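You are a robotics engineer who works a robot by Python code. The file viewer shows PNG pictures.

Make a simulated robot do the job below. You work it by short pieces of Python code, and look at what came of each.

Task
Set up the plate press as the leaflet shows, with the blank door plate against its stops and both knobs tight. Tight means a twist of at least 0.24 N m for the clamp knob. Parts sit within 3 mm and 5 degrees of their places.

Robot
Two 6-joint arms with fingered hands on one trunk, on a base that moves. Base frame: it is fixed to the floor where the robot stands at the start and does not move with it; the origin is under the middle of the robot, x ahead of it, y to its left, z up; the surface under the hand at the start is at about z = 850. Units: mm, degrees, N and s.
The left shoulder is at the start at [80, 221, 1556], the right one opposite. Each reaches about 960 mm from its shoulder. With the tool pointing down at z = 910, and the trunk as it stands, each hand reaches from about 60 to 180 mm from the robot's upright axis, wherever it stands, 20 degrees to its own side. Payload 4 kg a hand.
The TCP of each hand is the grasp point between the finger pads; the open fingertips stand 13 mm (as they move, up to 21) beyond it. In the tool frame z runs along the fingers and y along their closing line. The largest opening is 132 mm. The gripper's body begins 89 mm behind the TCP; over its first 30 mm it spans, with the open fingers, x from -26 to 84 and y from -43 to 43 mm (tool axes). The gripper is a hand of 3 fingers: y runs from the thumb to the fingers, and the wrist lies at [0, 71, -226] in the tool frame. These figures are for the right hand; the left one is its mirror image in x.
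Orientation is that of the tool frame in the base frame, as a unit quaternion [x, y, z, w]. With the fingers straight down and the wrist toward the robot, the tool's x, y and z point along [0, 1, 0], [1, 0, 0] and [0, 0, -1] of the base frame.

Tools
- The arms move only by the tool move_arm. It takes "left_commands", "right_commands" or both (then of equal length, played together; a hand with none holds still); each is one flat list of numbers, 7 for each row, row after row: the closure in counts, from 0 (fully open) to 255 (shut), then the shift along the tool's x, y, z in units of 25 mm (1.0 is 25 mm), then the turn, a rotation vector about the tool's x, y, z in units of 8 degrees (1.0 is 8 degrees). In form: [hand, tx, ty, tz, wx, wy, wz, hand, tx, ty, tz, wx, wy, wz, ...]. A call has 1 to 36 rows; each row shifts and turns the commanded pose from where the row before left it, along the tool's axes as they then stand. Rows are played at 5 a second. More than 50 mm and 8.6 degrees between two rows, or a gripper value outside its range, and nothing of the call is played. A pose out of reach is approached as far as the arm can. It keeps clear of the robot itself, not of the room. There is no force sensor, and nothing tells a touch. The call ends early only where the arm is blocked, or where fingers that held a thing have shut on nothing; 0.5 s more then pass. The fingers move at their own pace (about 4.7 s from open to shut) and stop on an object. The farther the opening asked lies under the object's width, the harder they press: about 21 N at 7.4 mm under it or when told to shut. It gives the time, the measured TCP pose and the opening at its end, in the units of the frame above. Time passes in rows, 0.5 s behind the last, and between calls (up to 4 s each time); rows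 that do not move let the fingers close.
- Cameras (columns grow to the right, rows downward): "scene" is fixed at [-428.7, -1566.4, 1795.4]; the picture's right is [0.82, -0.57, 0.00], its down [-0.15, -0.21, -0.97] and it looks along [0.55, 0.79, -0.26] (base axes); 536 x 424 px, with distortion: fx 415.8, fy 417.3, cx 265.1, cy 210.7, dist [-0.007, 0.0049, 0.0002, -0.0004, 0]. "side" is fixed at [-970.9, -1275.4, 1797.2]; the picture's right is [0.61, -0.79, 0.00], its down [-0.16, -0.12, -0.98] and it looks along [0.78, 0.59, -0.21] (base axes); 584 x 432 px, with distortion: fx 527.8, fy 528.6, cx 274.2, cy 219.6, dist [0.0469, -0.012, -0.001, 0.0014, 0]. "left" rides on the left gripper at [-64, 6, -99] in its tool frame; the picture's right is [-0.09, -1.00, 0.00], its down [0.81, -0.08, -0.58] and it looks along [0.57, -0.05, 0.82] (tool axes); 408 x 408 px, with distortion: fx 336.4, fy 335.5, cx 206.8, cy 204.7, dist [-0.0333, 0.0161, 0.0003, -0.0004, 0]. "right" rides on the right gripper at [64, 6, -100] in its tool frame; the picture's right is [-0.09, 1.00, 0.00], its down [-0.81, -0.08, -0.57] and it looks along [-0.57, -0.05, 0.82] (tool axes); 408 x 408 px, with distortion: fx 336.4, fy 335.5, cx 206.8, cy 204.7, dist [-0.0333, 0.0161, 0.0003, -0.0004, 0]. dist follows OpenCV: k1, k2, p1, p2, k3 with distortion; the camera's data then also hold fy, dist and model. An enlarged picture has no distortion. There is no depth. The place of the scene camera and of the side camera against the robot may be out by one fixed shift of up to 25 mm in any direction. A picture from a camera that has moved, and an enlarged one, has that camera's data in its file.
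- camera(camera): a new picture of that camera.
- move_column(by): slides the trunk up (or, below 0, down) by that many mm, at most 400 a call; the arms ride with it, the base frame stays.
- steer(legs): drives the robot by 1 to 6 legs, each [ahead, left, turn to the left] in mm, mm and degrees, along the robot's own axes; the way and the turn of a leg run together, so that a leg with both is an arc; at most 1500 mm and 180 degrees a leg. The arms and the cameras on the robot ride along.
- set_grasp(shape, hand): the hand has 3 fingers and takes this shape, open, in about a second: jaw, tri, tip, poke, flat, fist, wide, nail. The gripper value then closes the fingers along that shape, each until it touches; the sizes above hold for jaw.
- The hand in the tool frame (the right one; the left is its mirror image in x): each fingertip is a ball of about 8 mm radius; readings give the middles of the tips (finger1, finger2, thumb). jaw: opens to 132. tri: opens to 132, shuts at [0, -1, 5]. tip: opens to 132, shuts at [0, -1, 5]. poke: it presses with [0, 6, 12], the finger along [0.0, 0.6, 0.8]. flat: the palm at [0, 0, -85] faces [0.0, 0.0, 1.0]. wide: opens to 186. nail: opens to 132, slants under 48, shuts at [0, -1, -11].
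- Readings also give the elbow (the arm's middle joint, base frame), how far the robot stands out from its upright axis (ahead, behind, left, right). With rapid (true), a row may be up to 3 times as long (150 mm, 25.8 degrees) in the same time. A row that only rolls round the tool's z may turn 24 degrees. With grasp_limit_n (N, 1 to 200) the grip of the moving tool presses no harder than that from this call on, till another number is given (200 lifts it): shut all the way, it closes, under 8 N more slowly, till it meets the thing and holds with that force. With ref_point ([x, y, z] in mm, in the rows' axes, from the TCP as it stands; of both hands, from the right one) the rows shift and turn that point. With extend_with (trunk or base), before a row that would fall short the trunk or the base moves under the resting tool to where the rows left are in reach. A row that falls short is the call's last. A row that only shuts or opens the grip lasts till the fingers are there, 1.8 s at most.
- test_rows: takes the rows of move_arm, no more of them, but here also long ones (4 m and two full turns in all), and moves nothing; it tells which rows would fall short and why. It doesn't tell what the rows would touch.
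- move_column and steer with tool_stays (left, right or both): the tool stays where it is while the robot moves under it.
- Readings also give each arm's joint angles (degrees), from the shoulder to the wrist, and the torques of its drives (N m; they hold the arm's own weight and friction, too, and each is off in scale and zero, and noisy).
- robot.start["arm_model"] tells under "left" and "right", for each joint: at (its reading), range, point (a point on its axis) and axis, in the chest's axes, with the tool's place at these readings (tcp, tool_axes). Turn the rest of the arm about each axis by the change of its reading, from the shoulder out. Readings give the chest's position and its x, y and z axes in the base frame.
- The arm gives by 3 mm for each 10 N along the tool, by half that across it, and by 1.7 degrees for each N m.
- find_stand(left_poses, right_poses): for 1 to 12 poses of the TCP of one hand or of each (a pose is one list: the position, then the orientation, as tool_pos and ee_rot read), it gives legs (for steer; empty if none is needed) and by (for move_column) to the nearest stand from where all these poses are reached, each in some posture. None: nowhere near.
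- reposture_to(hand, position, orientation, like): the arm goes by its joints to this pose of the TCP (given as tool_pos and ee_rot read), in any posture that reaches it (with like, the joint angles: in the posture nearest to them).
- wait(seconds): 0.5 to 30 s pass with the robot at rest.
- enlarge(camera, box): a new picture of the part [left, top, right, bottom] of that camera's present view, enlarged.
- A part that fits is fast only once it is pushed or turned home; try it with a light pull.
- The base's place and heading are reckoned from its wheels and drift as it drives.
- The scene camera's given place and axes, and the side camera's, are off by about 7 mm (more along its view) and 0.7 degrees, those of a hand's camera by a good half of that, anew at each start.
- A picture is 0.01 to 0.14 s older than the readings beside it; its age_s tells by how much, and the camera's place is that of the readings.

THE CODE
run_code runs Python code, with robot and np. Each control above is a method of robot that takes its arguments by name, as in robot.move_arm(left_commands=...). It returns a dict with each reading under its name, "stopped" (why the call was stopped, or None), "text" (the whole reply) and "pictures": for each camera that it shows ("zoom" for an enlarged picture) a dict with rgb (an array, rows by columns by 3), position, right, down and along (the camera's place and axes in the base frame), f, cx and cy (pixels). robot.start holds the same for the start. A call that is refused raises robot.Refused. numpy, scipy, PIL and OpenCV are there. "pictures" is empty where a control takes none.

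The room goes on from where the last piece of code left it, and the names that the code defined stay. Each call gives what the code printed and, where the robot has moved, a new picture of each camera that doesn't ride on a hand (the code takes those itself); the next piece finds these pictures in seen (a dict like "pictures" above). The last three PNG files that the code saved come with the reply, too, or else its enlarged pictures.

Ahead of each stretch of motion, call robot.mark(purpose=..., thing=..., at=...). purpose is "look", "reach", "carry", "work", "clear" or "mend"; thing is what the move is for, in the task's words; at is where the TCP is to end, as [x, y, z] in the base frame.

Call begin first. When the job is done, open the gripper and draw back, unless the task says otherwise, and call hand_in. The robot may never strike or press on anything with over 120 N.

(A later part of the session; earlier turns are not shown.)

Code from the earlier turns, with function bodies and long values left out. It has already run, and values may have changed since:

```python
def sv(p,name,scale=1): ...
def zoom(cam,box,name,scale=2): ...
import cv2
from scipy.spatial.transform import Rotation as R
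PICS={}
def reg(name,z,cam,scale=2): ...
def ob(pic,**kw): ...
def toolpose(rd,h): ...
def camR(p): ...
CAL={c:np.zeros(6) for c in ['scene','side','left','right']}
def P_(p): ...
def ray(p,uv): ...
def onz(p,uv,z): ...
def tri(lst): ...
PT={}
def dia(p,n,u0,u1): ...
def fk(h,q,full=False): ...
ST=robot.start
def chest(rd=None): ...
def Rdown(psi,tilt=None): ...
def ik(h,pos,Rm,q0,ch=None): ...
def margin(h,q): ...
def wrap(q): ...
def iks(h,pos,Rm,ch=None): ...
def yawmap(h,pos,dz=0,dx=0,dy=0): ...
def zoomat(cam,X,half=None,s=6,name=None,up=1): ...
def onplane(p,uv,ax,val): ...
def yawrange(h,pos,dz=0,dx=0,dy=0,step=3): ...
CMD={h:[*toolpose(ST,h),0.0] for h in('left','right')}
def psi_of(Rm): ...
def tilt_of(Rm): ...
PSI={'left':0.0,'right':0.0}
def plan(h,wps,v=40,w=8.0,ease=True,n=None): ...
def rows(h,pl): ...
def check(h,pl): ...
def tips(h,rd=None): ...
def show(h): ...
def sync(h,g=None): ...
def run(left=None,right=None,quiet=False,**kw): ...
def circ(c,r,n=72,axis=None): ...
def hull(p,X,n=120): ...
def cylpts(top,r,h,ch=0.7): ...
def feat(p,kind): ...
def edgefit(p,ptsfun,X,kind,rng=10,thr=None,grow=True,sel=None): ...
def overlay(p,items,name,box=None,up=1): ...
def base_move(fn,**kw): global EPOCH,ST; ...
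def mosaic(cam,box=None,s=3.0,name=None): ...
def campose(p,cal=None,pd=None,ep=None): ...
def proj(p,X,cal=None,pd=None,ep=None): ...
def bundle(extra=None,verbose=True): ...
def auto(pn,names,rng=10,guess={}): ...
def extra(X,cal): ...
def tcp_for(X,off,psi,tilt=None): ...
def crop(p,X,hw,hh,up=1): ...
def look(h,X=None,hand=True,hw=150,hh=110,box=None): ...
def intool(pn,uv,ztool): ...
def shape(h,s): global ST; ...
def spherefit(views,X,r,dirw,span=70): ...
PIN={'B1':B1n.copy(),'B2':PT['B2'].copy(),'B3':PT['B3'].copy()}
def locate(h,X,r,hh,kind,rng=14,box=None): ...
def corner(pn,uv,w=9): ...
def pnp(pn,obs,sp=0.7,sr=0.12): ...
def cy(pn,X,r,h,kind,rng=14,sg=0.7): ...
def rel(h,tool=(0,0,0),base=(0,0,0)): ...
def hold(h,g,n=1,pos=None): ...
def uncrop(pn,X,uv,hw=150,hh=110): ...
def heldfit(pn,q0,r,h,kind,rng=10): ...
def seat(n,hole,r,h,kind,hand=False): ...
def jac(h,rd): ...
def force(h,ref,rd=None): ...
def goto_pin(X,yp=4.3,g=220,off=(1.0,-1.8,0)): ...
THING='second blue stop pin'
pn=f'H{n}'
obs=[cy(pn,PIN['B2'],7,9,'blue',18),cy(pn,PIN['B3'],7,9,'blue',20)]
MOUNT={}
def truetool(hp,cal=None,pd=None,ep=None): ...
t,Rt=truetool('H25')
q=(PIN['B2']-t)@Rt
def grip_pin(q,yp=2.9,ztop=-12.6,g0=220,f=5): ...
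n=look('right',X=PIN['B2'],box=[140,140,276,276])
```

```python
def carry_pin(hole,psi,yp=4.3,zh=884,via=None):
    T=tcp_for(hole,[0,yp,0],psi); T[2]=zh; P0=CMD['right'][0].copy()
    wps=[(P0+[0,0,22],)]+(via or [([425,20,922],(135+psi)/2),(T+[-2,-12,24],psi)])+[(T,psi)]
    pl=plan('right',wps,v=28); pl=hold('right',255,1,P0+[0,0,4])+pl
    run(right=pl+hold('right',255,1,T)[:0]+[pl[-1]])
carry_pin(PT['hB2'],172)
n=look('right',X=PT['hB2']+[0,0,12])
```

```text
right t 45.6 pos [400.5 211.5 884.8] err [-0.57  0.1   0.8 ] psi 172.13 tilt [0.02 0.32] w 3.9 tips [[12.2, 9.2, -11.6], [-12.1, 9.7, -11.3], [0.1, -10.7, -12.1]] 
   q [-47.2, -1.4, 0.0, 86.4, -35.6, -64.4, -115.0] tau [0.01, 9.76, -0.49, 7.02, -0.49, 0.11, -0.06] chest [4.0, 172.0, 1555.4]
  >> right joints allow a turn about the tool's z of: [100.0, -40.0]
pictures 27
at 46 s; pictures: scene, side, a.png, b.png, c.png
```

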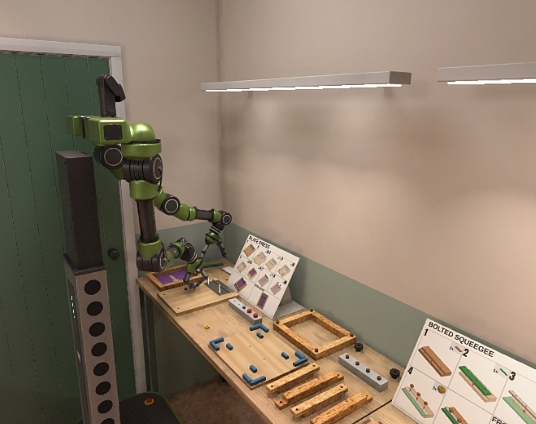

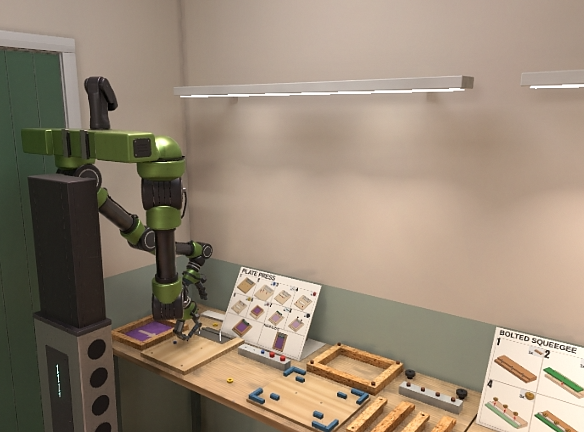

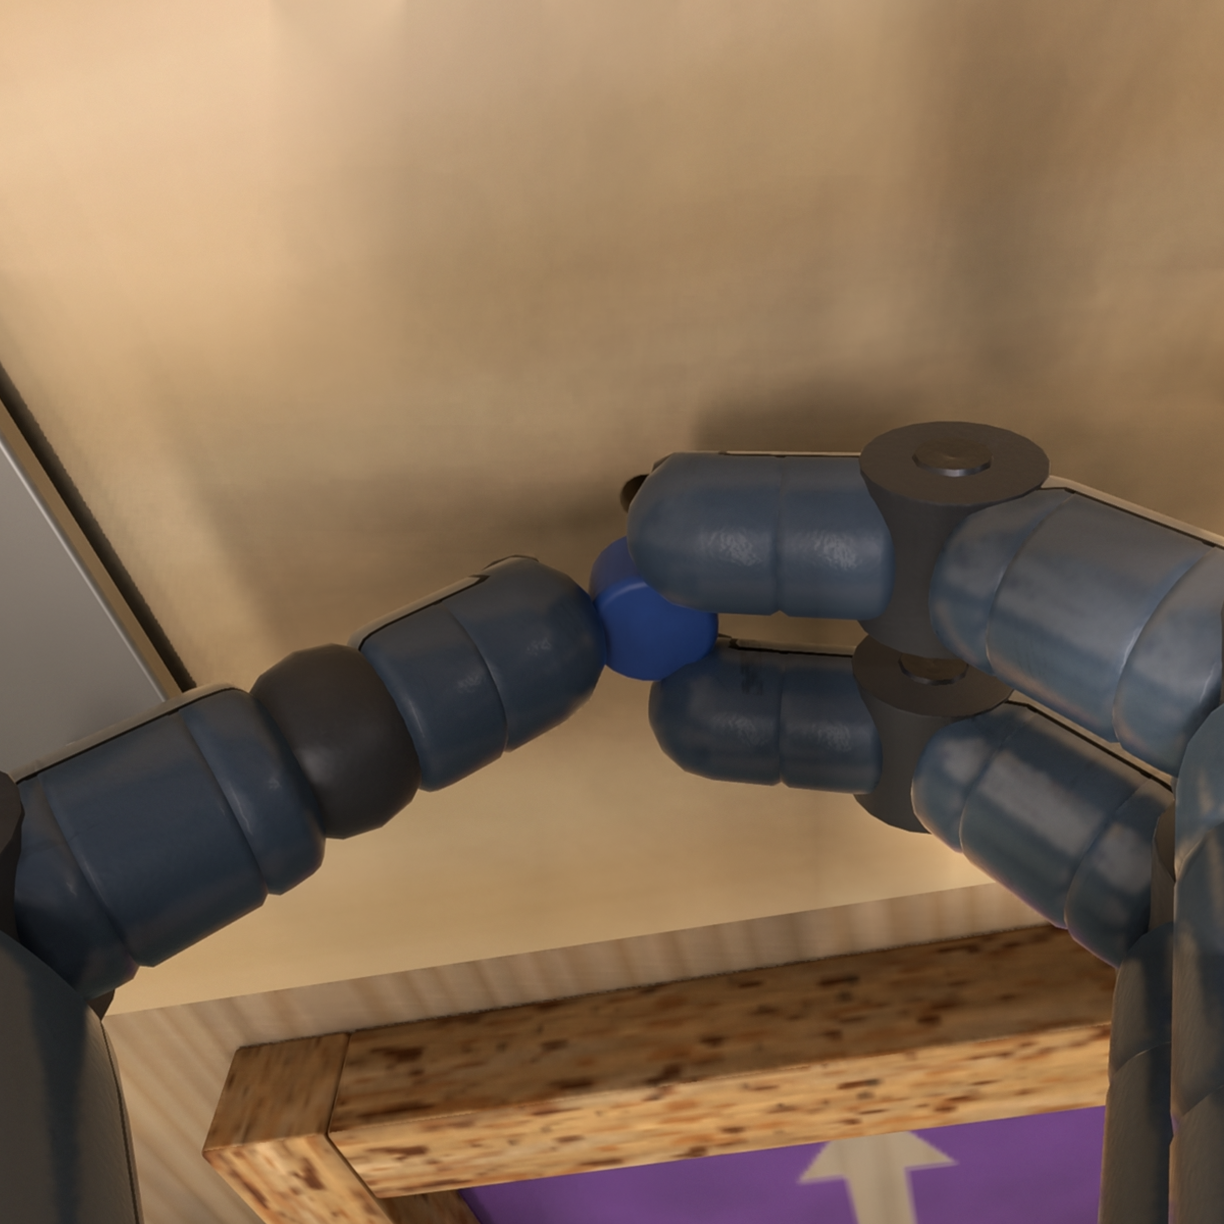

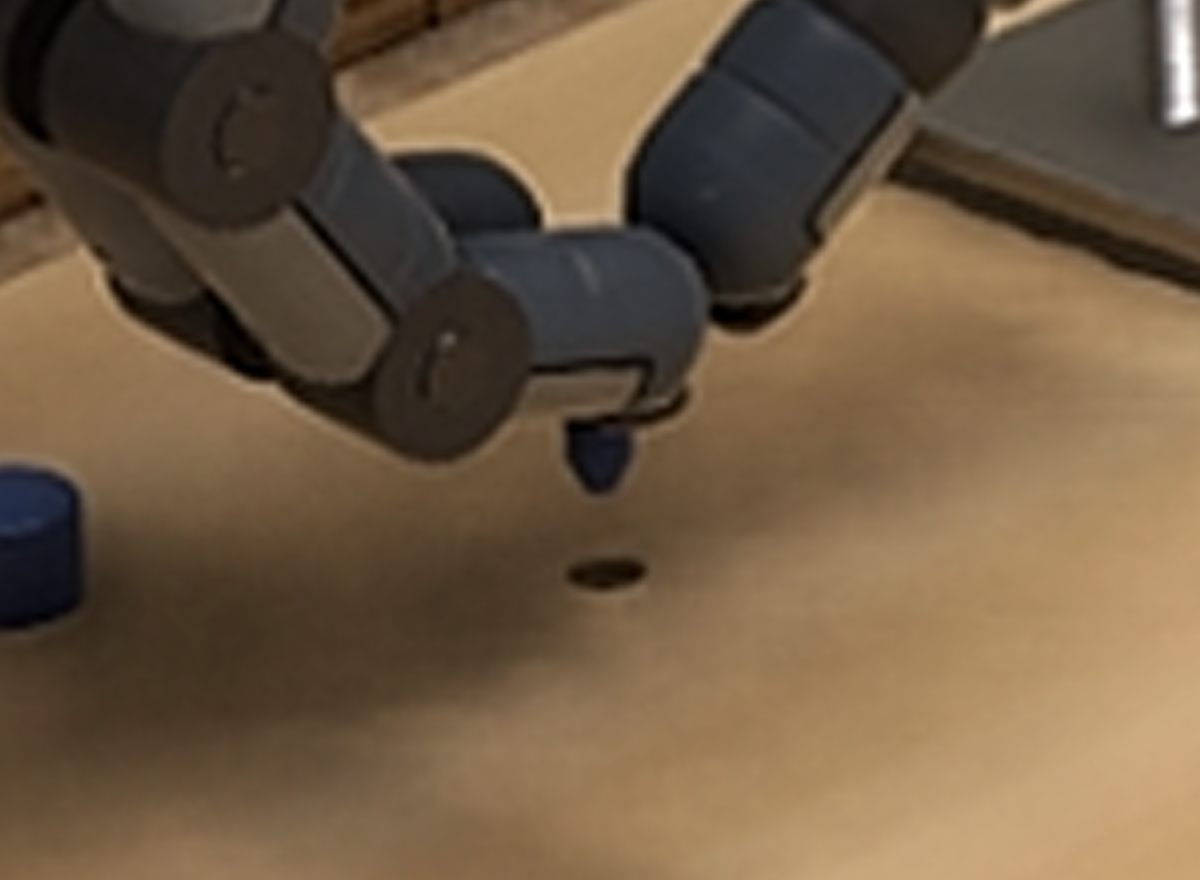

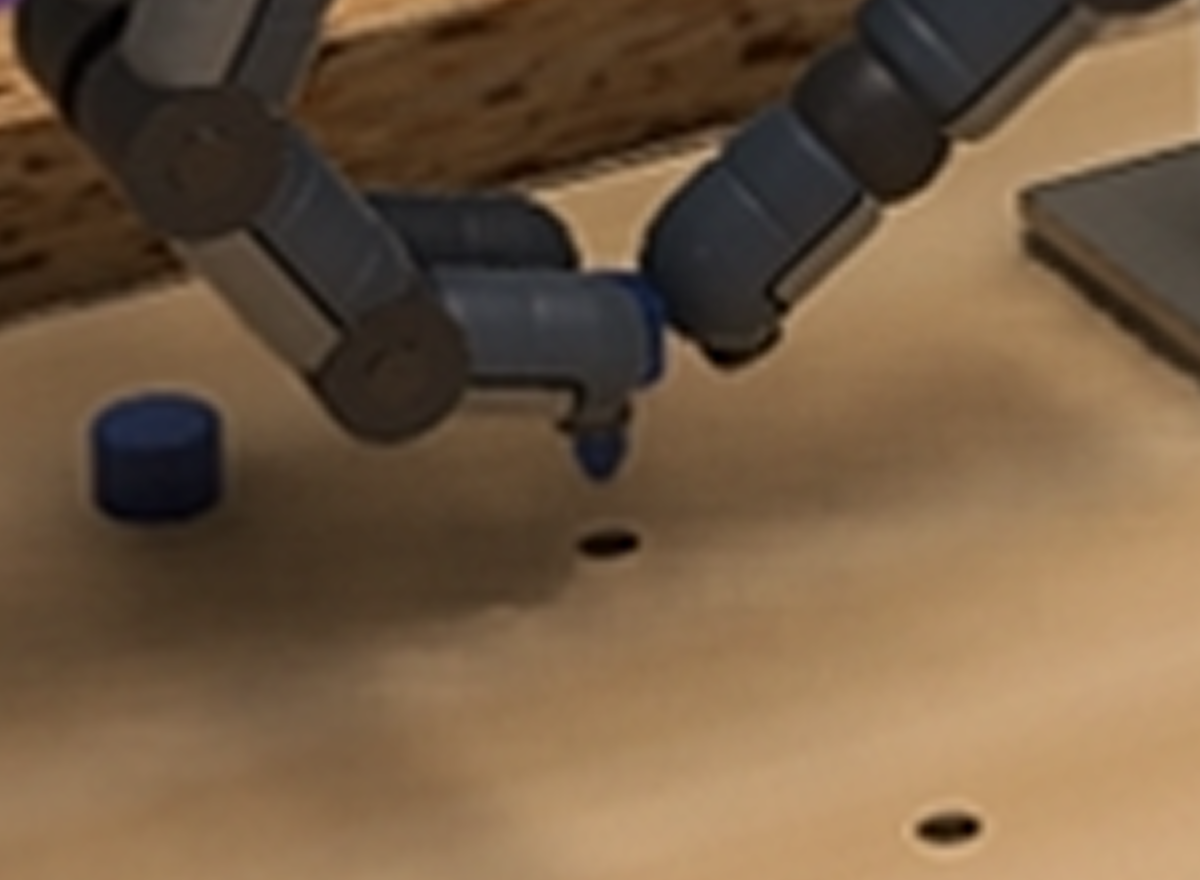

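```python
def tipoff(n,hole,dtip,dhole,ctip,chole):
    Xc=hole+[0,0,12]; rays=[]
    for pn,tip,ho in((f'D{n}',dtip,dhole),(f'C{n}',ctip,chole)):
        e=uncrop(pn,Xc,ho)-proj(pn,hole); rays.append((pn,uncrop(pn,Xc,tip)-e))
    d=(tri(rays)-hole)@CMD['right'][1]; print('tip - hole, tool axes',d); return d
d=tipoff(27,PT['hB2'],(599,487),(606,574),(599,476),(608,543))
dx,dy=np.clip(-d[0],-0.3,0.3),-0.5
ref=ST
run(right=sum([hold('right',255,1,rel('right',(dx,dy,z))) for z in(2,5,8,11,14,17,19.5,20.5)],[])); print(force('right',ref))
n=look('right',X=PT['hB2']+[0,0,12],box=[140,140,276,276])
```

```text
tip - hole, tool axes [ 0.93  0.98 -8.47]
right t 47.4 pos [401.3 210.8 866.6] err [-0.31 -0.82  3.1 ] psi 172.13 tilt [0.18 0.31] w 3.5 tips [[12.2, 9.2, -11.6], [-12.1, 9.7, -11.3], [0.1, -10.7, -12.1]] 
   q [-47.1, -0.5, 0.0, 82.1, -36.6, -61.6, -112.8] tau [0.31, 10.18, -0.69, 6.17, -0.28, 0.52, 0.09] chest [3.7, 171.4, 1555.5]
  >> right joints allow a turn about the tool's z of: [300.0, -40.0]
[-1.94 -1.61  4.28]
pictures 28
at 47 s; pictures: scene, side, a.png, b.png, c.png
```

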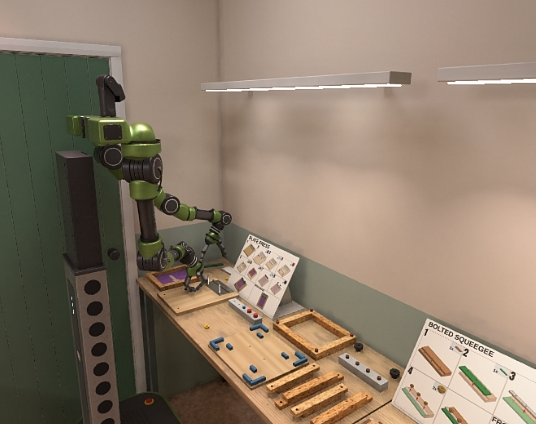

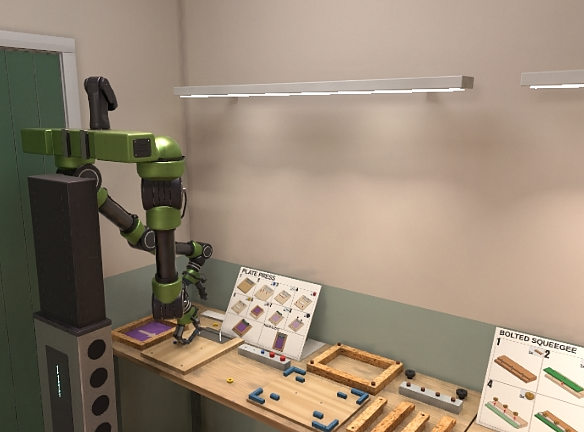

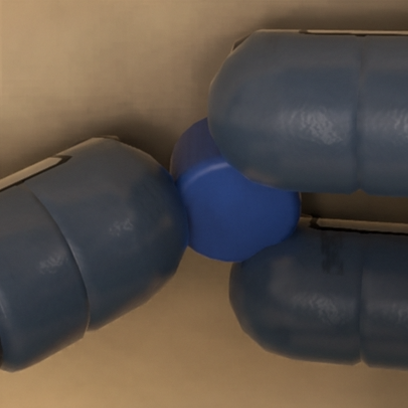

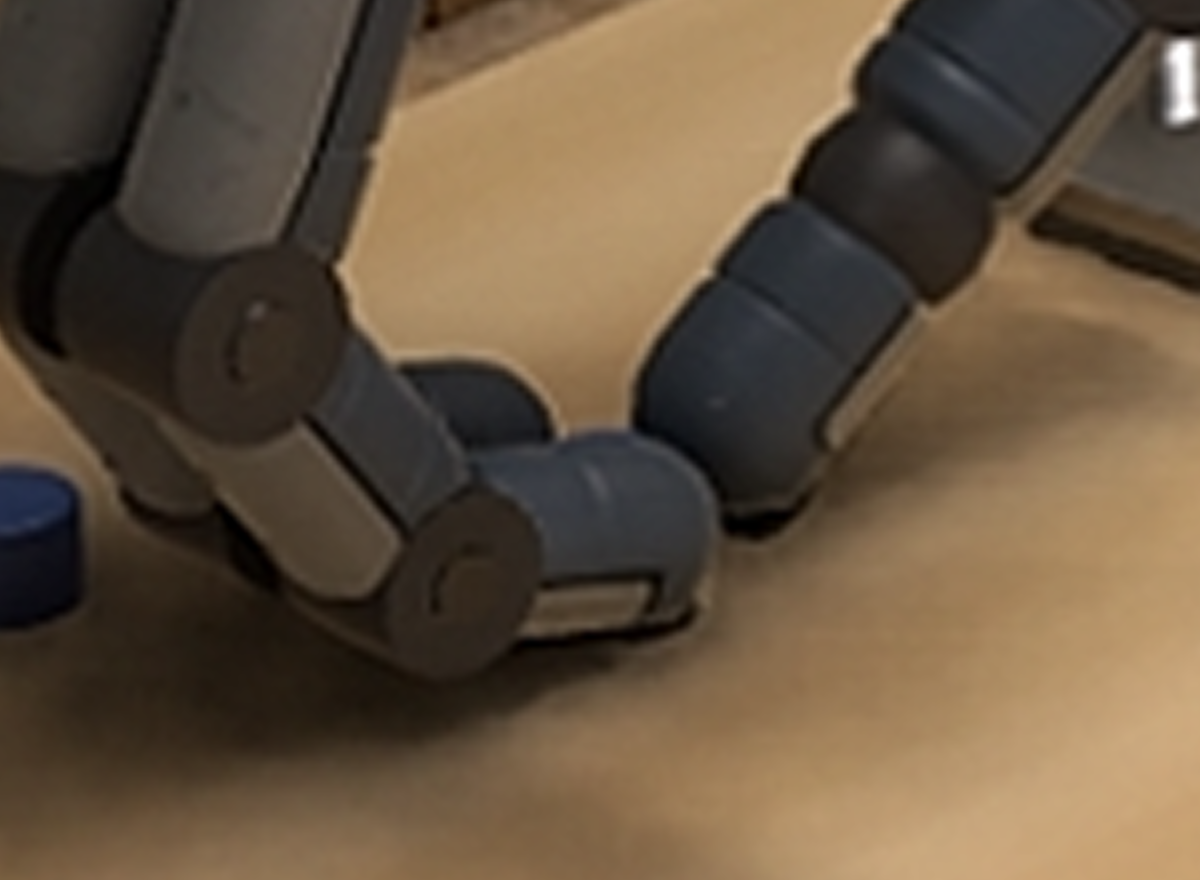

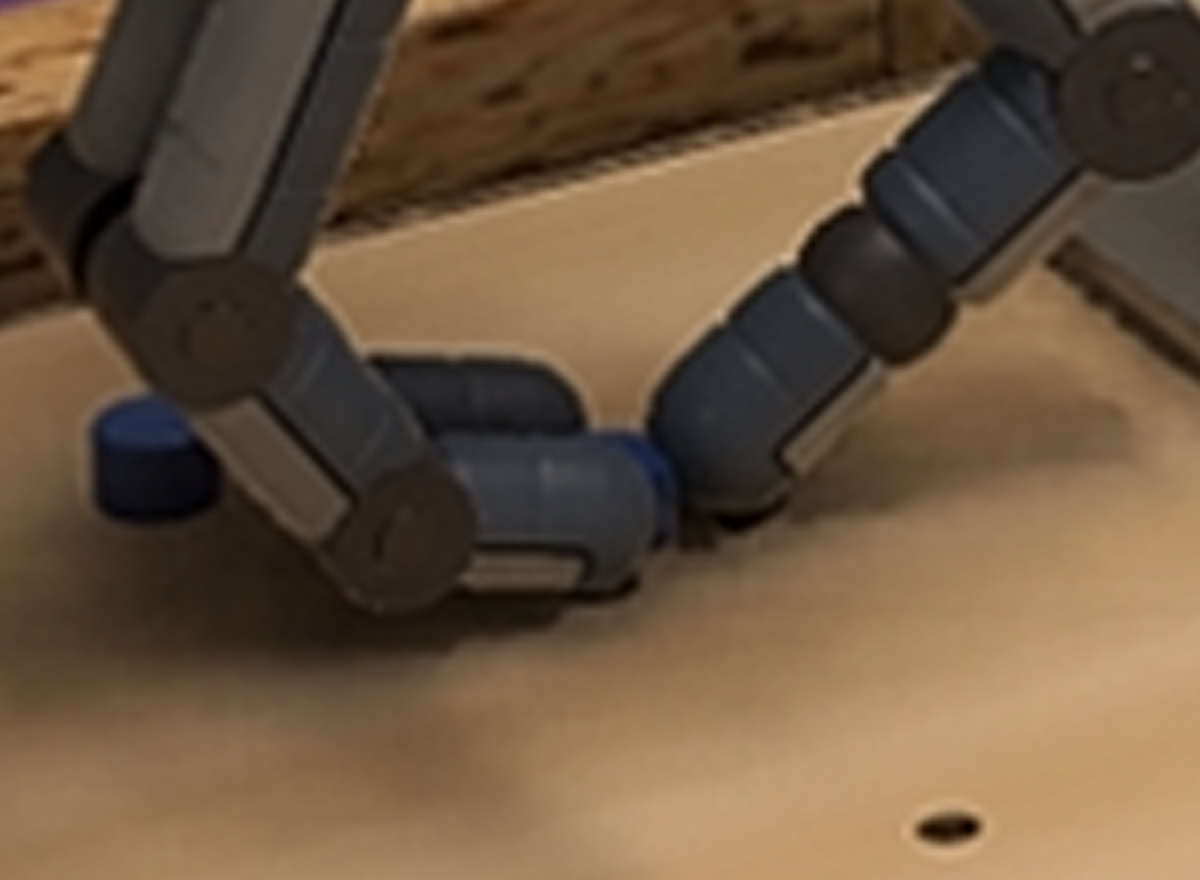

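```python
def press_pin(hole,hh,g=218,yt=-18.5,depth=0):
    psi=PSI['right']; T=tcp_for(hole,[0,yt,0],psi); z0=hole[2]+hh-3.0; P0=CMD['right'][0].copy()
    robot.mark(purpose='work',thing=THING,at=[float(T[0]),float(T[1]),float(z0)])
    pl=hold('right',g,1)+hold('right',g,1,[P0[0],P0[1],z0-1])+hold('right',g,1,[P0[0],P0[1],z0+7])+hold('right',g,1,np.r_[(P0[:2]+T[:2])/2,z0+9])
    pl+=sum([hold('right',g,1,[T[0],T[1],z0+z]) for z in(6,2,-1.5,-4.5-depth/2,-6-depth,-6-depth)],[])
    run(right=pl); print('force',force('right',ref))
press_pin(PT['hB2'],9)
n=look('right',X=PT['hB2']+[0,0,12],hand=False); seat(n,PT['hB2'],7,9,'blue')
```

```text
right t 50.7 pos [380.9 214.1 873.7] err [ 2.4  -0.47  5.92] psi 171.97 tilt [ 0.05 -0.41] w 19.6 tips [[12.5, 18.1, -10.5], [-12.2, 16.1, -10.2], [-0.3, -17.0, -12.4]] 
   q [-50.2, -2.7, 0.0, 85.7, -37.7, -64.3, -110.5] tau [-1.76, 4.96, -0.46, 3.48, 0.94, 0.15, 0.18] chest [3.5, 170.9, 1555.5]
  >> right joints allow a turn about the tool's z of: [100.0, -40.0]
force [ 2.59 -2.91 10.45]
pictures 29
D29 sideways -0.08  up 0.13  dr -0.55 inl 98
C29 sideways 0.09  up 0.31  dr -0.57 inl 98
at 51 s; pictures: scene, side, b.png, c.png
```

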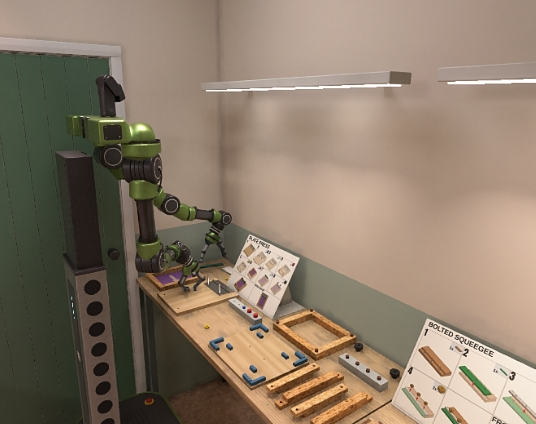

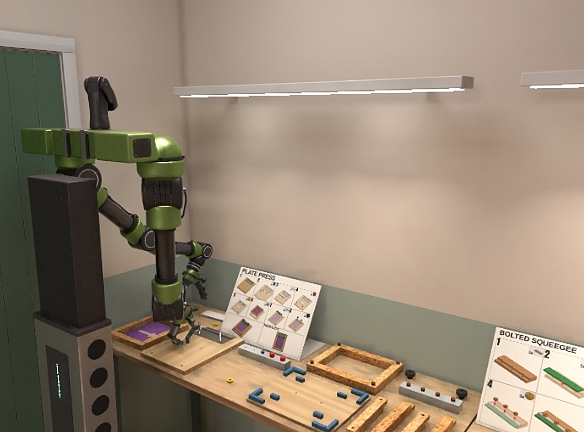

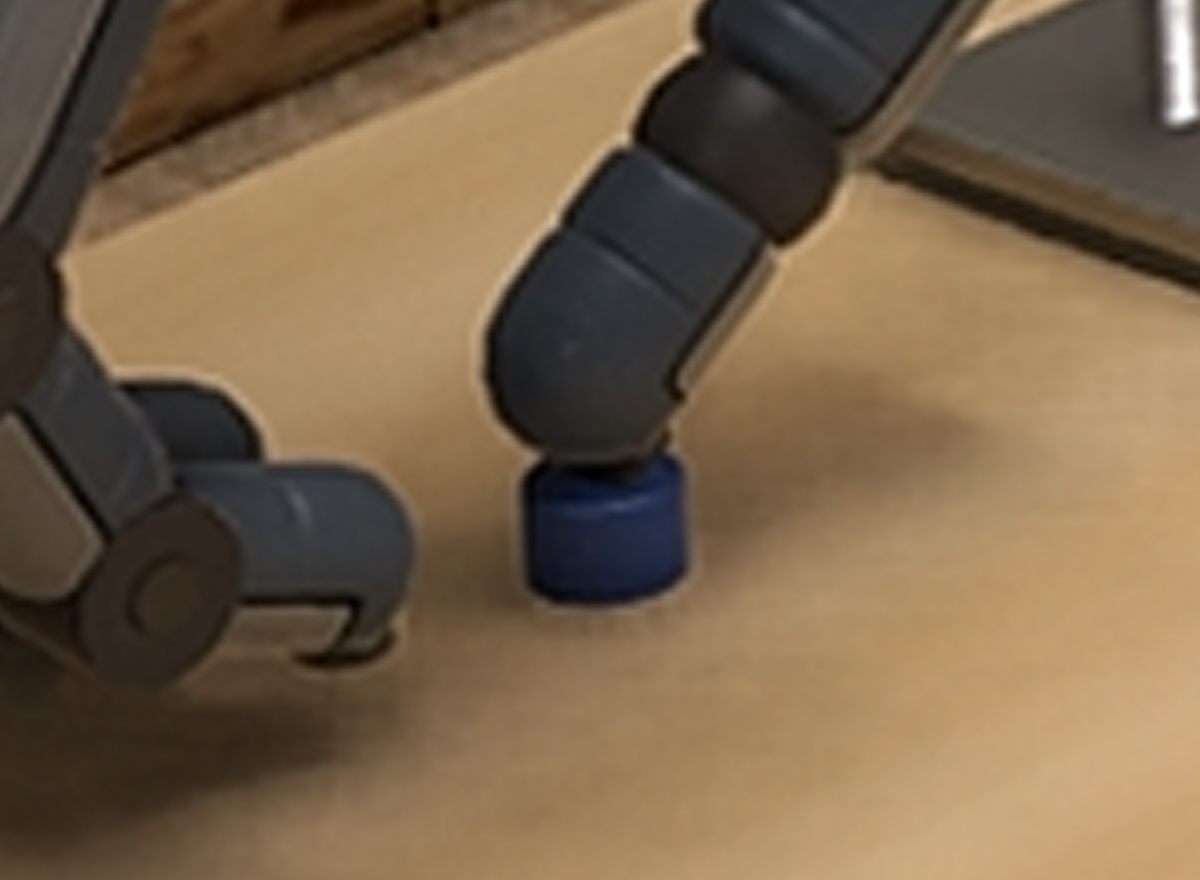

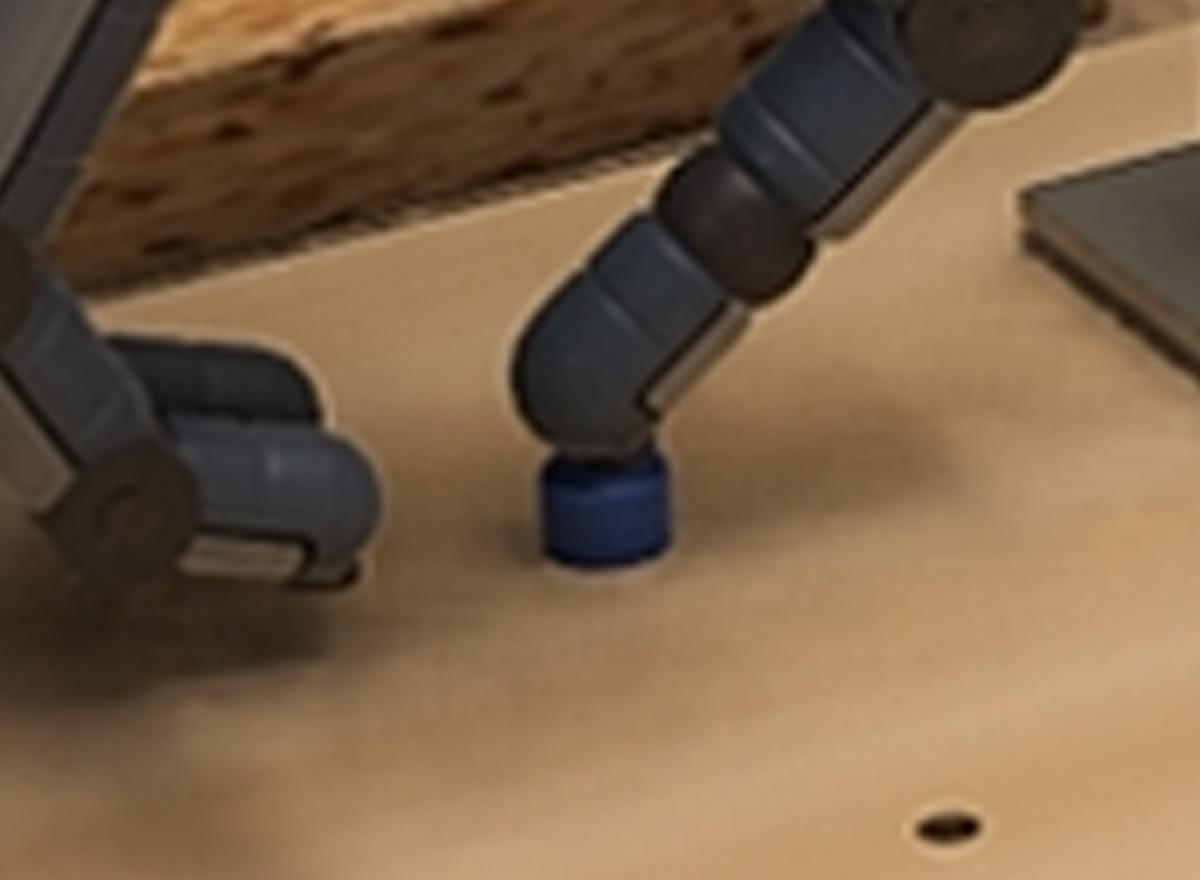

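```python
def goto_pin(X,yp=3.0,g=220,psi=135,mid=None):
    T=tcp_for(X,[0,yp,0],psi)+[0.3,0.3,0]; T[2]=881.5
    robot.mark(purpose='reach',thing=THING,at=[float(T[0]),float(T[1]),877])
    P0=CMD['right'][0].copy(); p0=PSI['right']
    wps=[(P0+[0,0,20],p0,None),(mid if mid is not None else [400,min(P0[1]-20,80),922],(p0+psi)/2,g),(T+[-14,8,36],psi),(T+[0,0,16],),(T,)]
    pl=plan('right',wps,v=32); run(right=pl+pl[-1:])
THING='third blue stop pin'
goto_pin(PIN['B3'])
n=look('right',X=PIN['B3'])
pn=f'H{n}'
obs=[cy(pn,PIN['B3'],7,9,'blue',18),cy(pn,PT['R1'],10,14,'red',22)]
t,Rt=pnp(pn,obs); q=(PIN['B3']-t)@Rt; print(q)
zoomat('side',PT['hB2'],up=2,name='D900'); zoomat('scene',PT['hB2'],up=2,name='C900'); seat(900,PT['hB2'],7,9,'blue')
```

```text
right t 54.3 pos [ 493.5 -109.   882.9] err [-0.18 -1.98  1.4 ] psi 134.92 tilt [-0.15  0.06] w 18.3 tips [[12.3, 17.0, -10.7], [-12.2, 16.1, -10.2], [0.0, -17.6, -11.9]] 
   q [1.4, -2.2, 0.0, 86.7, -32.0, -57.6, -125.4] tau [-0.14, 8.82, -0.52, 7.01, -0.58, 0.18, -0.04] chest [4.1, 172.3, 1555.3]
  >> right joints allow a turn about the tool's z of: [110.0, -30.0]
pictures 30
pnp H30 pd [ 0.77  0.24 -1.41 -0.04  0.02  0.07] res [ 0.1   0.44 -0.02 -0.33] 
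  true tool [ 492.95 -108.86  883.17] minus reading [-0.55  0.14  0.27] psi 134.95 [-0.08  0.04]
[-1.38  3.79 -5.85]
D900 sideways -0.02  up 0.26  dr -0.30 inl 121
C900 sideways 0.04  up 0.24  dr -0.52 inl 121
at 54 s; pictures: scene, side, a.png, b.png, c.png
```

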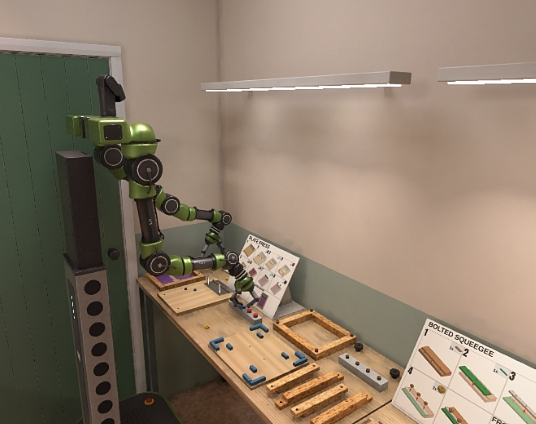

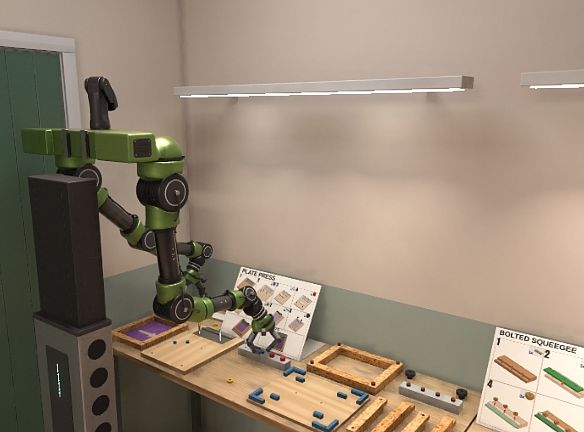

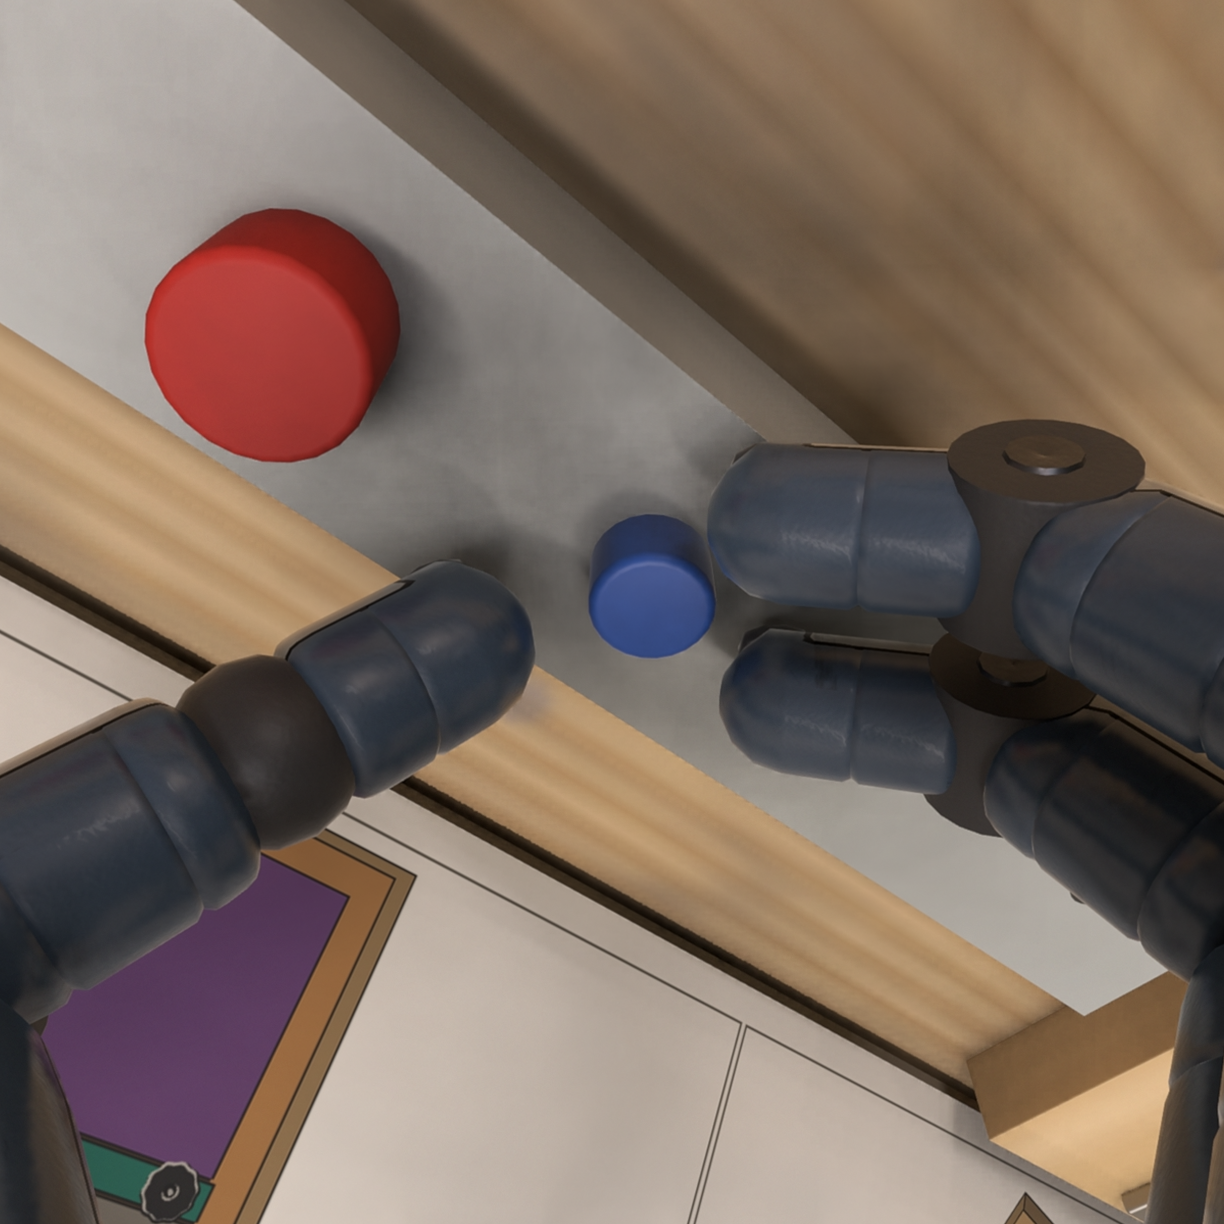

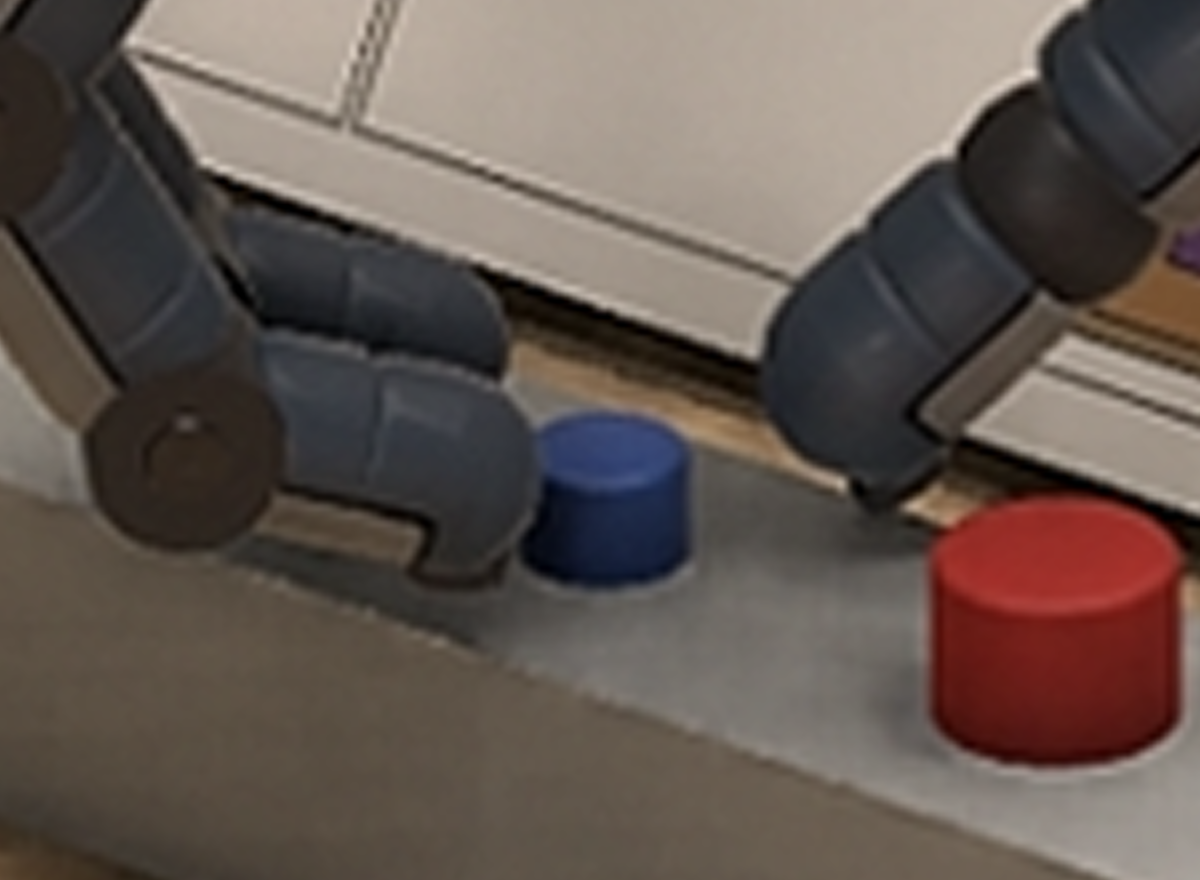

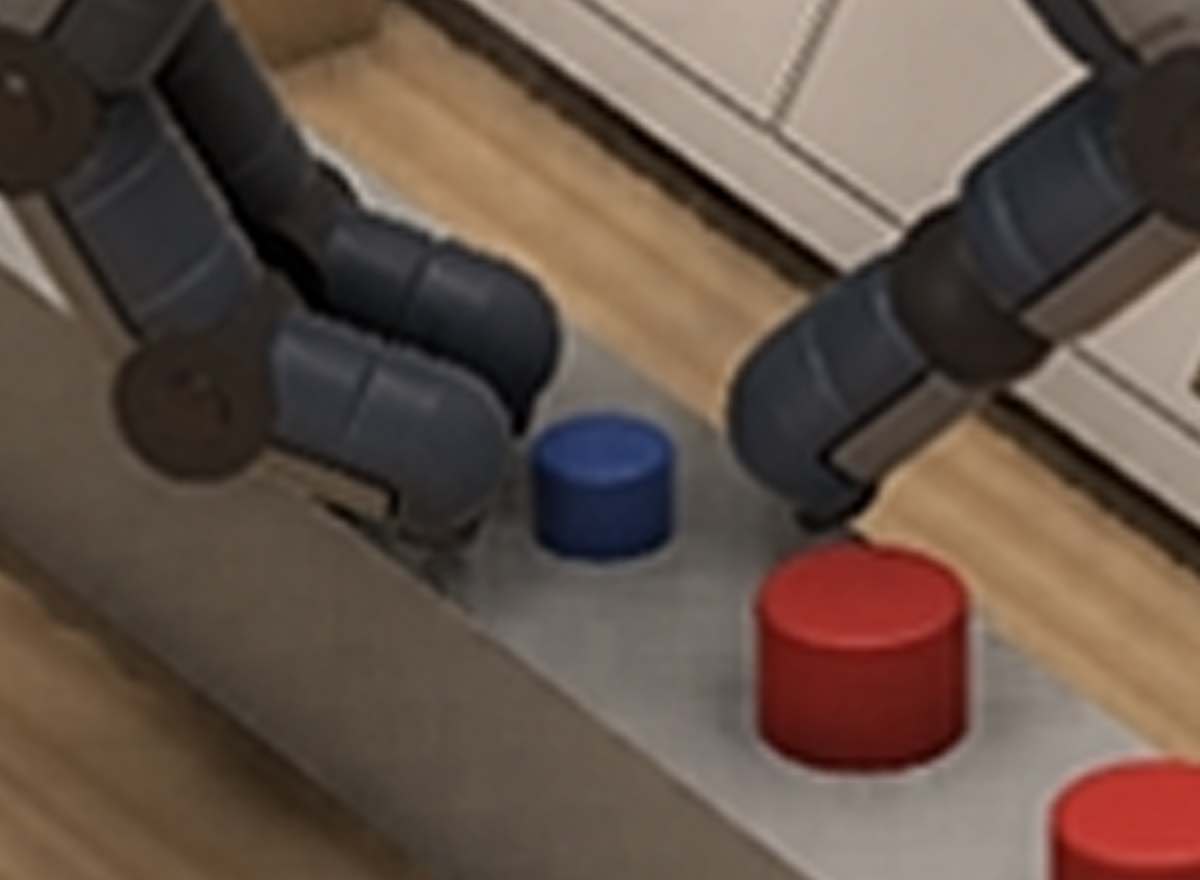

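```python
grip_pin(np.array([-1.0,3.8,-6.5]))
tp=np.array(ST['right_fingertips'])
p=mosaic('right',[140,140,276,276],s=3); sv(p,'a.png')
assert abs(tp[0,1]-tp[1,1])<3.5 and ST['right_gripper_width']>3.3
robot.mark(purpose='carry',thing=THING,at=[400,129,866])
carry_pin(PT['hB3'],135,yp=3.7,via=[([440,-40,922],135),([398,110,910],135)])
n=look('right',X=PT['hB3']+[0,0,12],box=[140,140,276,276])
```

```text
step [-1.   0.9  6.1]
right t 56.6 pos [ 494.5 -106.2  877.5] err [ 0.75 -0.52  2.1 ] psi 134.92 tilt [-0.32 -0.13] w 5.0 tips [[11.5, 11.7, -10.6], [-11.4, 8.4, -11.1], [-0.1, -10.2, -12.9]] 
   q [1.0, -1.9, 0.0, 85.6, -32.5, -56.8, -124.4] tau [-0.21, 8.08, -0.54, 5.8, -0.04, -0.1, -0.06] chest [4.0, 172.4, 1555.3]
  >> right joints allow a turn about the tool's z of: [120.0, -30.0]
[ 1.18 -1.5   1.94]
right t 59.9 pos [398.6 128.5 884.3] err [-0.45 -0.67  0.3 ] psi 135.03 tilt [ 0.04 -0.11] w 4.5 tips [[11.9, 11.8, -10.5], [-11.4, 8.4, -11.1], [-0.1, -10.2, -12.9]] 
   q [-40.5, -3.9, 0.0, 88.9, -40.2, -83.2, -90.0] tau [0.28, 8.62, -0.63, 6.75, -0.55, -0.09, -0.07] chest [3.4, 171.6, 1554.0]
  >> right joints allow a turn about the tool's z of: [60.0, -70.0]
pictures 31
at 60 s; pictures: scene, side, a.png, b.png, c.png
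```

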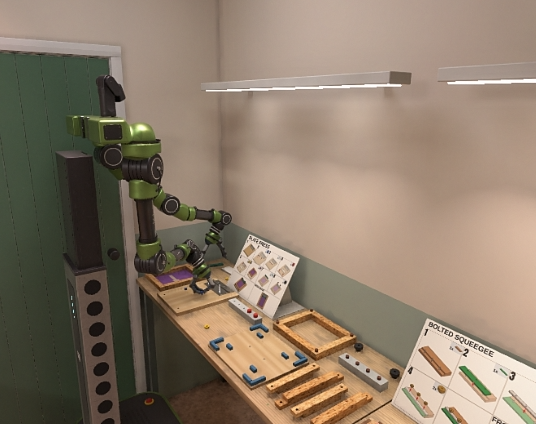

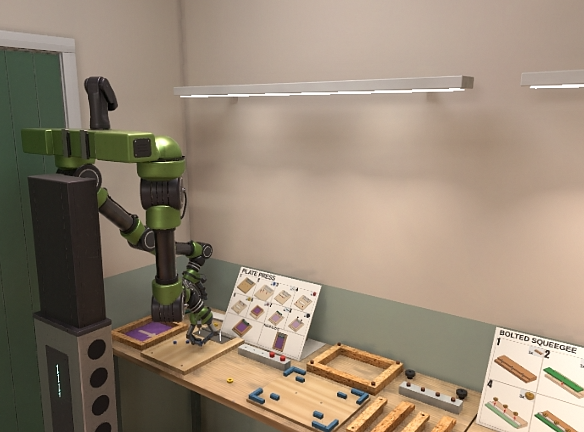

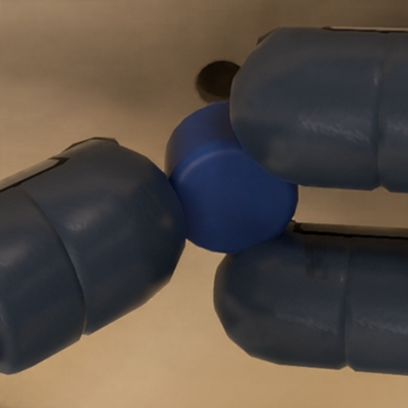

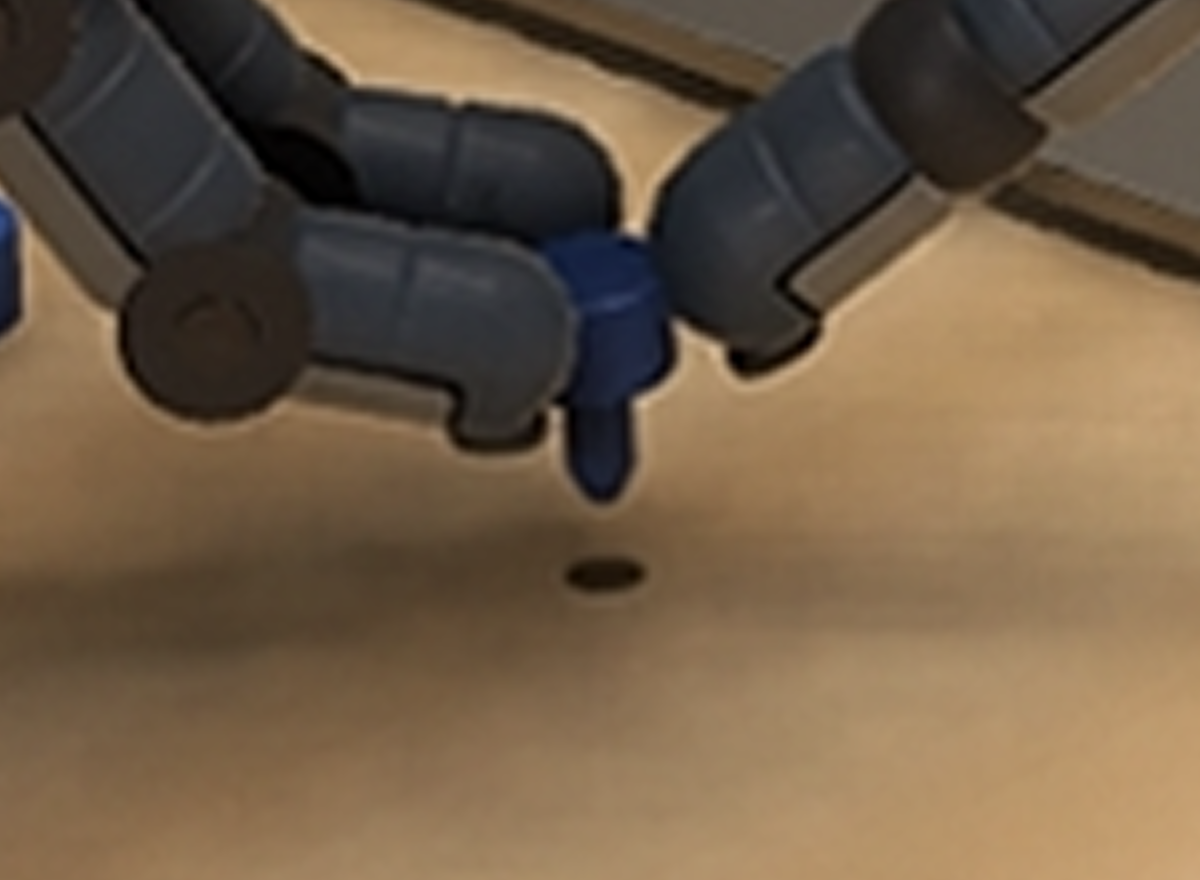

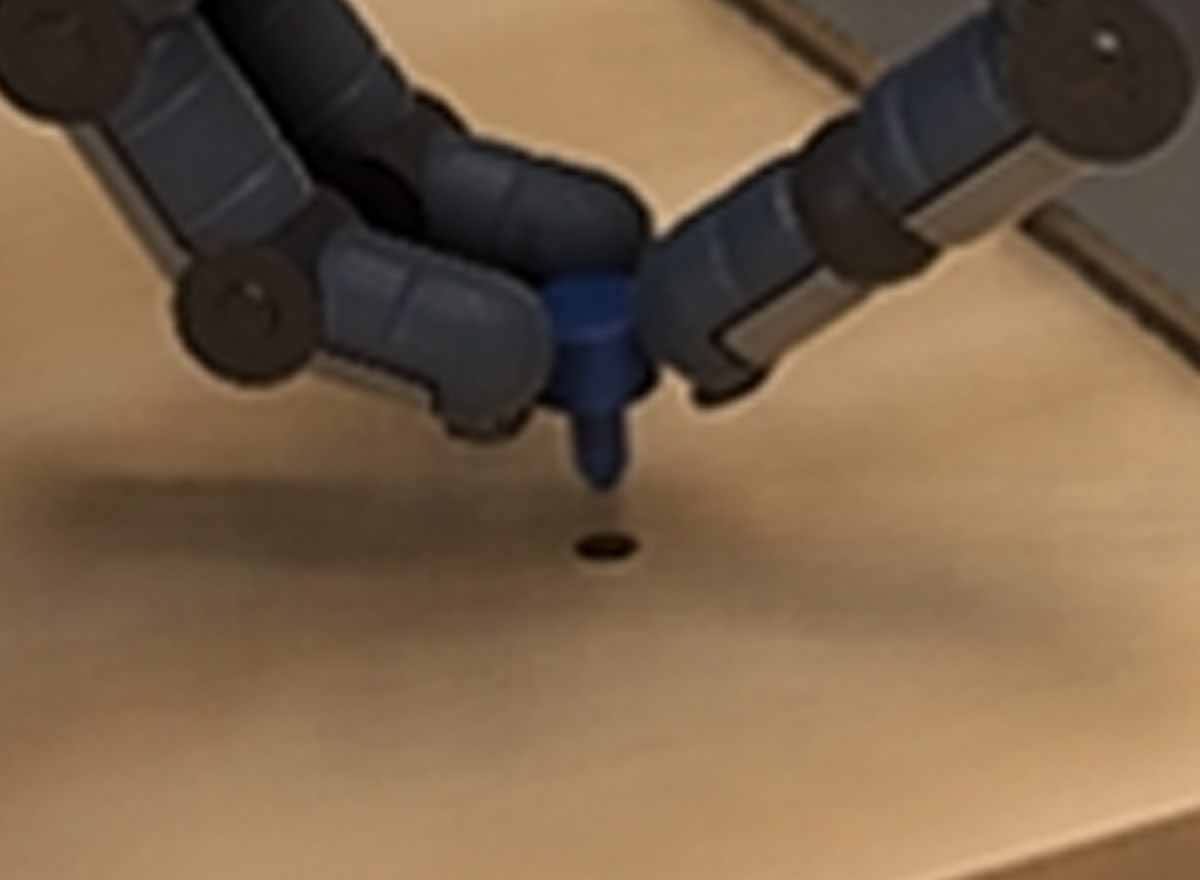

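```python
d=tipoff(31,PT['hB3'],(603,497),(605,575),(602,487),(606,547))
ref=ST
run(right=sum([hold('right',255,1,rel('right',(0,-0.1,z))) for z in(2,5,8,11,14,17,19,19.8)],[])); F=force('right',ref); print(F)
assert ST['right_tool_pos'][2]<868.5 and F[2]<9
press_pin(PT['hB3'],9,depth=0.7)
n=look('right',X=PT['hB3']+[0,0,12],hand=False); seat(n,PT['hB3'],7,9,'blue')
```

```text
tip - hole, tool axes [ 0.84 -0.08 -7.28]
right t 61.8 pos [398.1 129.2 865.8] err [-1.02  0.1   1.6 ] psi 135.03 tilt [ 0.15 -0.06] w 4.8 tips [[11.9, 11.2, -11.6], [-11.4, 8.4, -11.1], [-0.1, -10.2, -12.9]] 
   q [-40.5, -3.2, 0.0, 85.0, -40.5, -80.7, -87.9] tau [-0.46, 7.23, -0.55, 5.43, -0.25, -0.29, -0.14] chest [3.5, 171.7, 1554.0]
  >> right joints allow a turn about the tool's z of: [70.0, -70.0]
[1.21 0.02 2.55]
right t 65.3 pos [384.4 142.8 874. ] err [ 1.05 -2.07  6.93] psi 134.92 tilt [-0.19 -0.45] w 20.1 tips [[11.6, 17.7, -11.0], [-11.8, 17.8, -10.8], [-0.1, -16.0, -13.3]] 
   q [-44.2, -3.5, 0.0, 86.4, -40.8, -83.9, -85.6] tau [-2.1, 4.69, -0.5, 2.48, 1.62, 0.57, 0.15] chest [2.8, 170.9, 1556.4]
  >> right joints allow a turn about the tool's z of: [60.0, -70.0]
force [ 1.97 -5.36 14.75]
pictures 32
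D32 sideways -0.31  up 0.30  dr -0.62 inl 100
C32 sideways -0.11  up 0.39  dr -0.70 inl 103
at 65 s; pictures: scene, side, b.png, c.png
```

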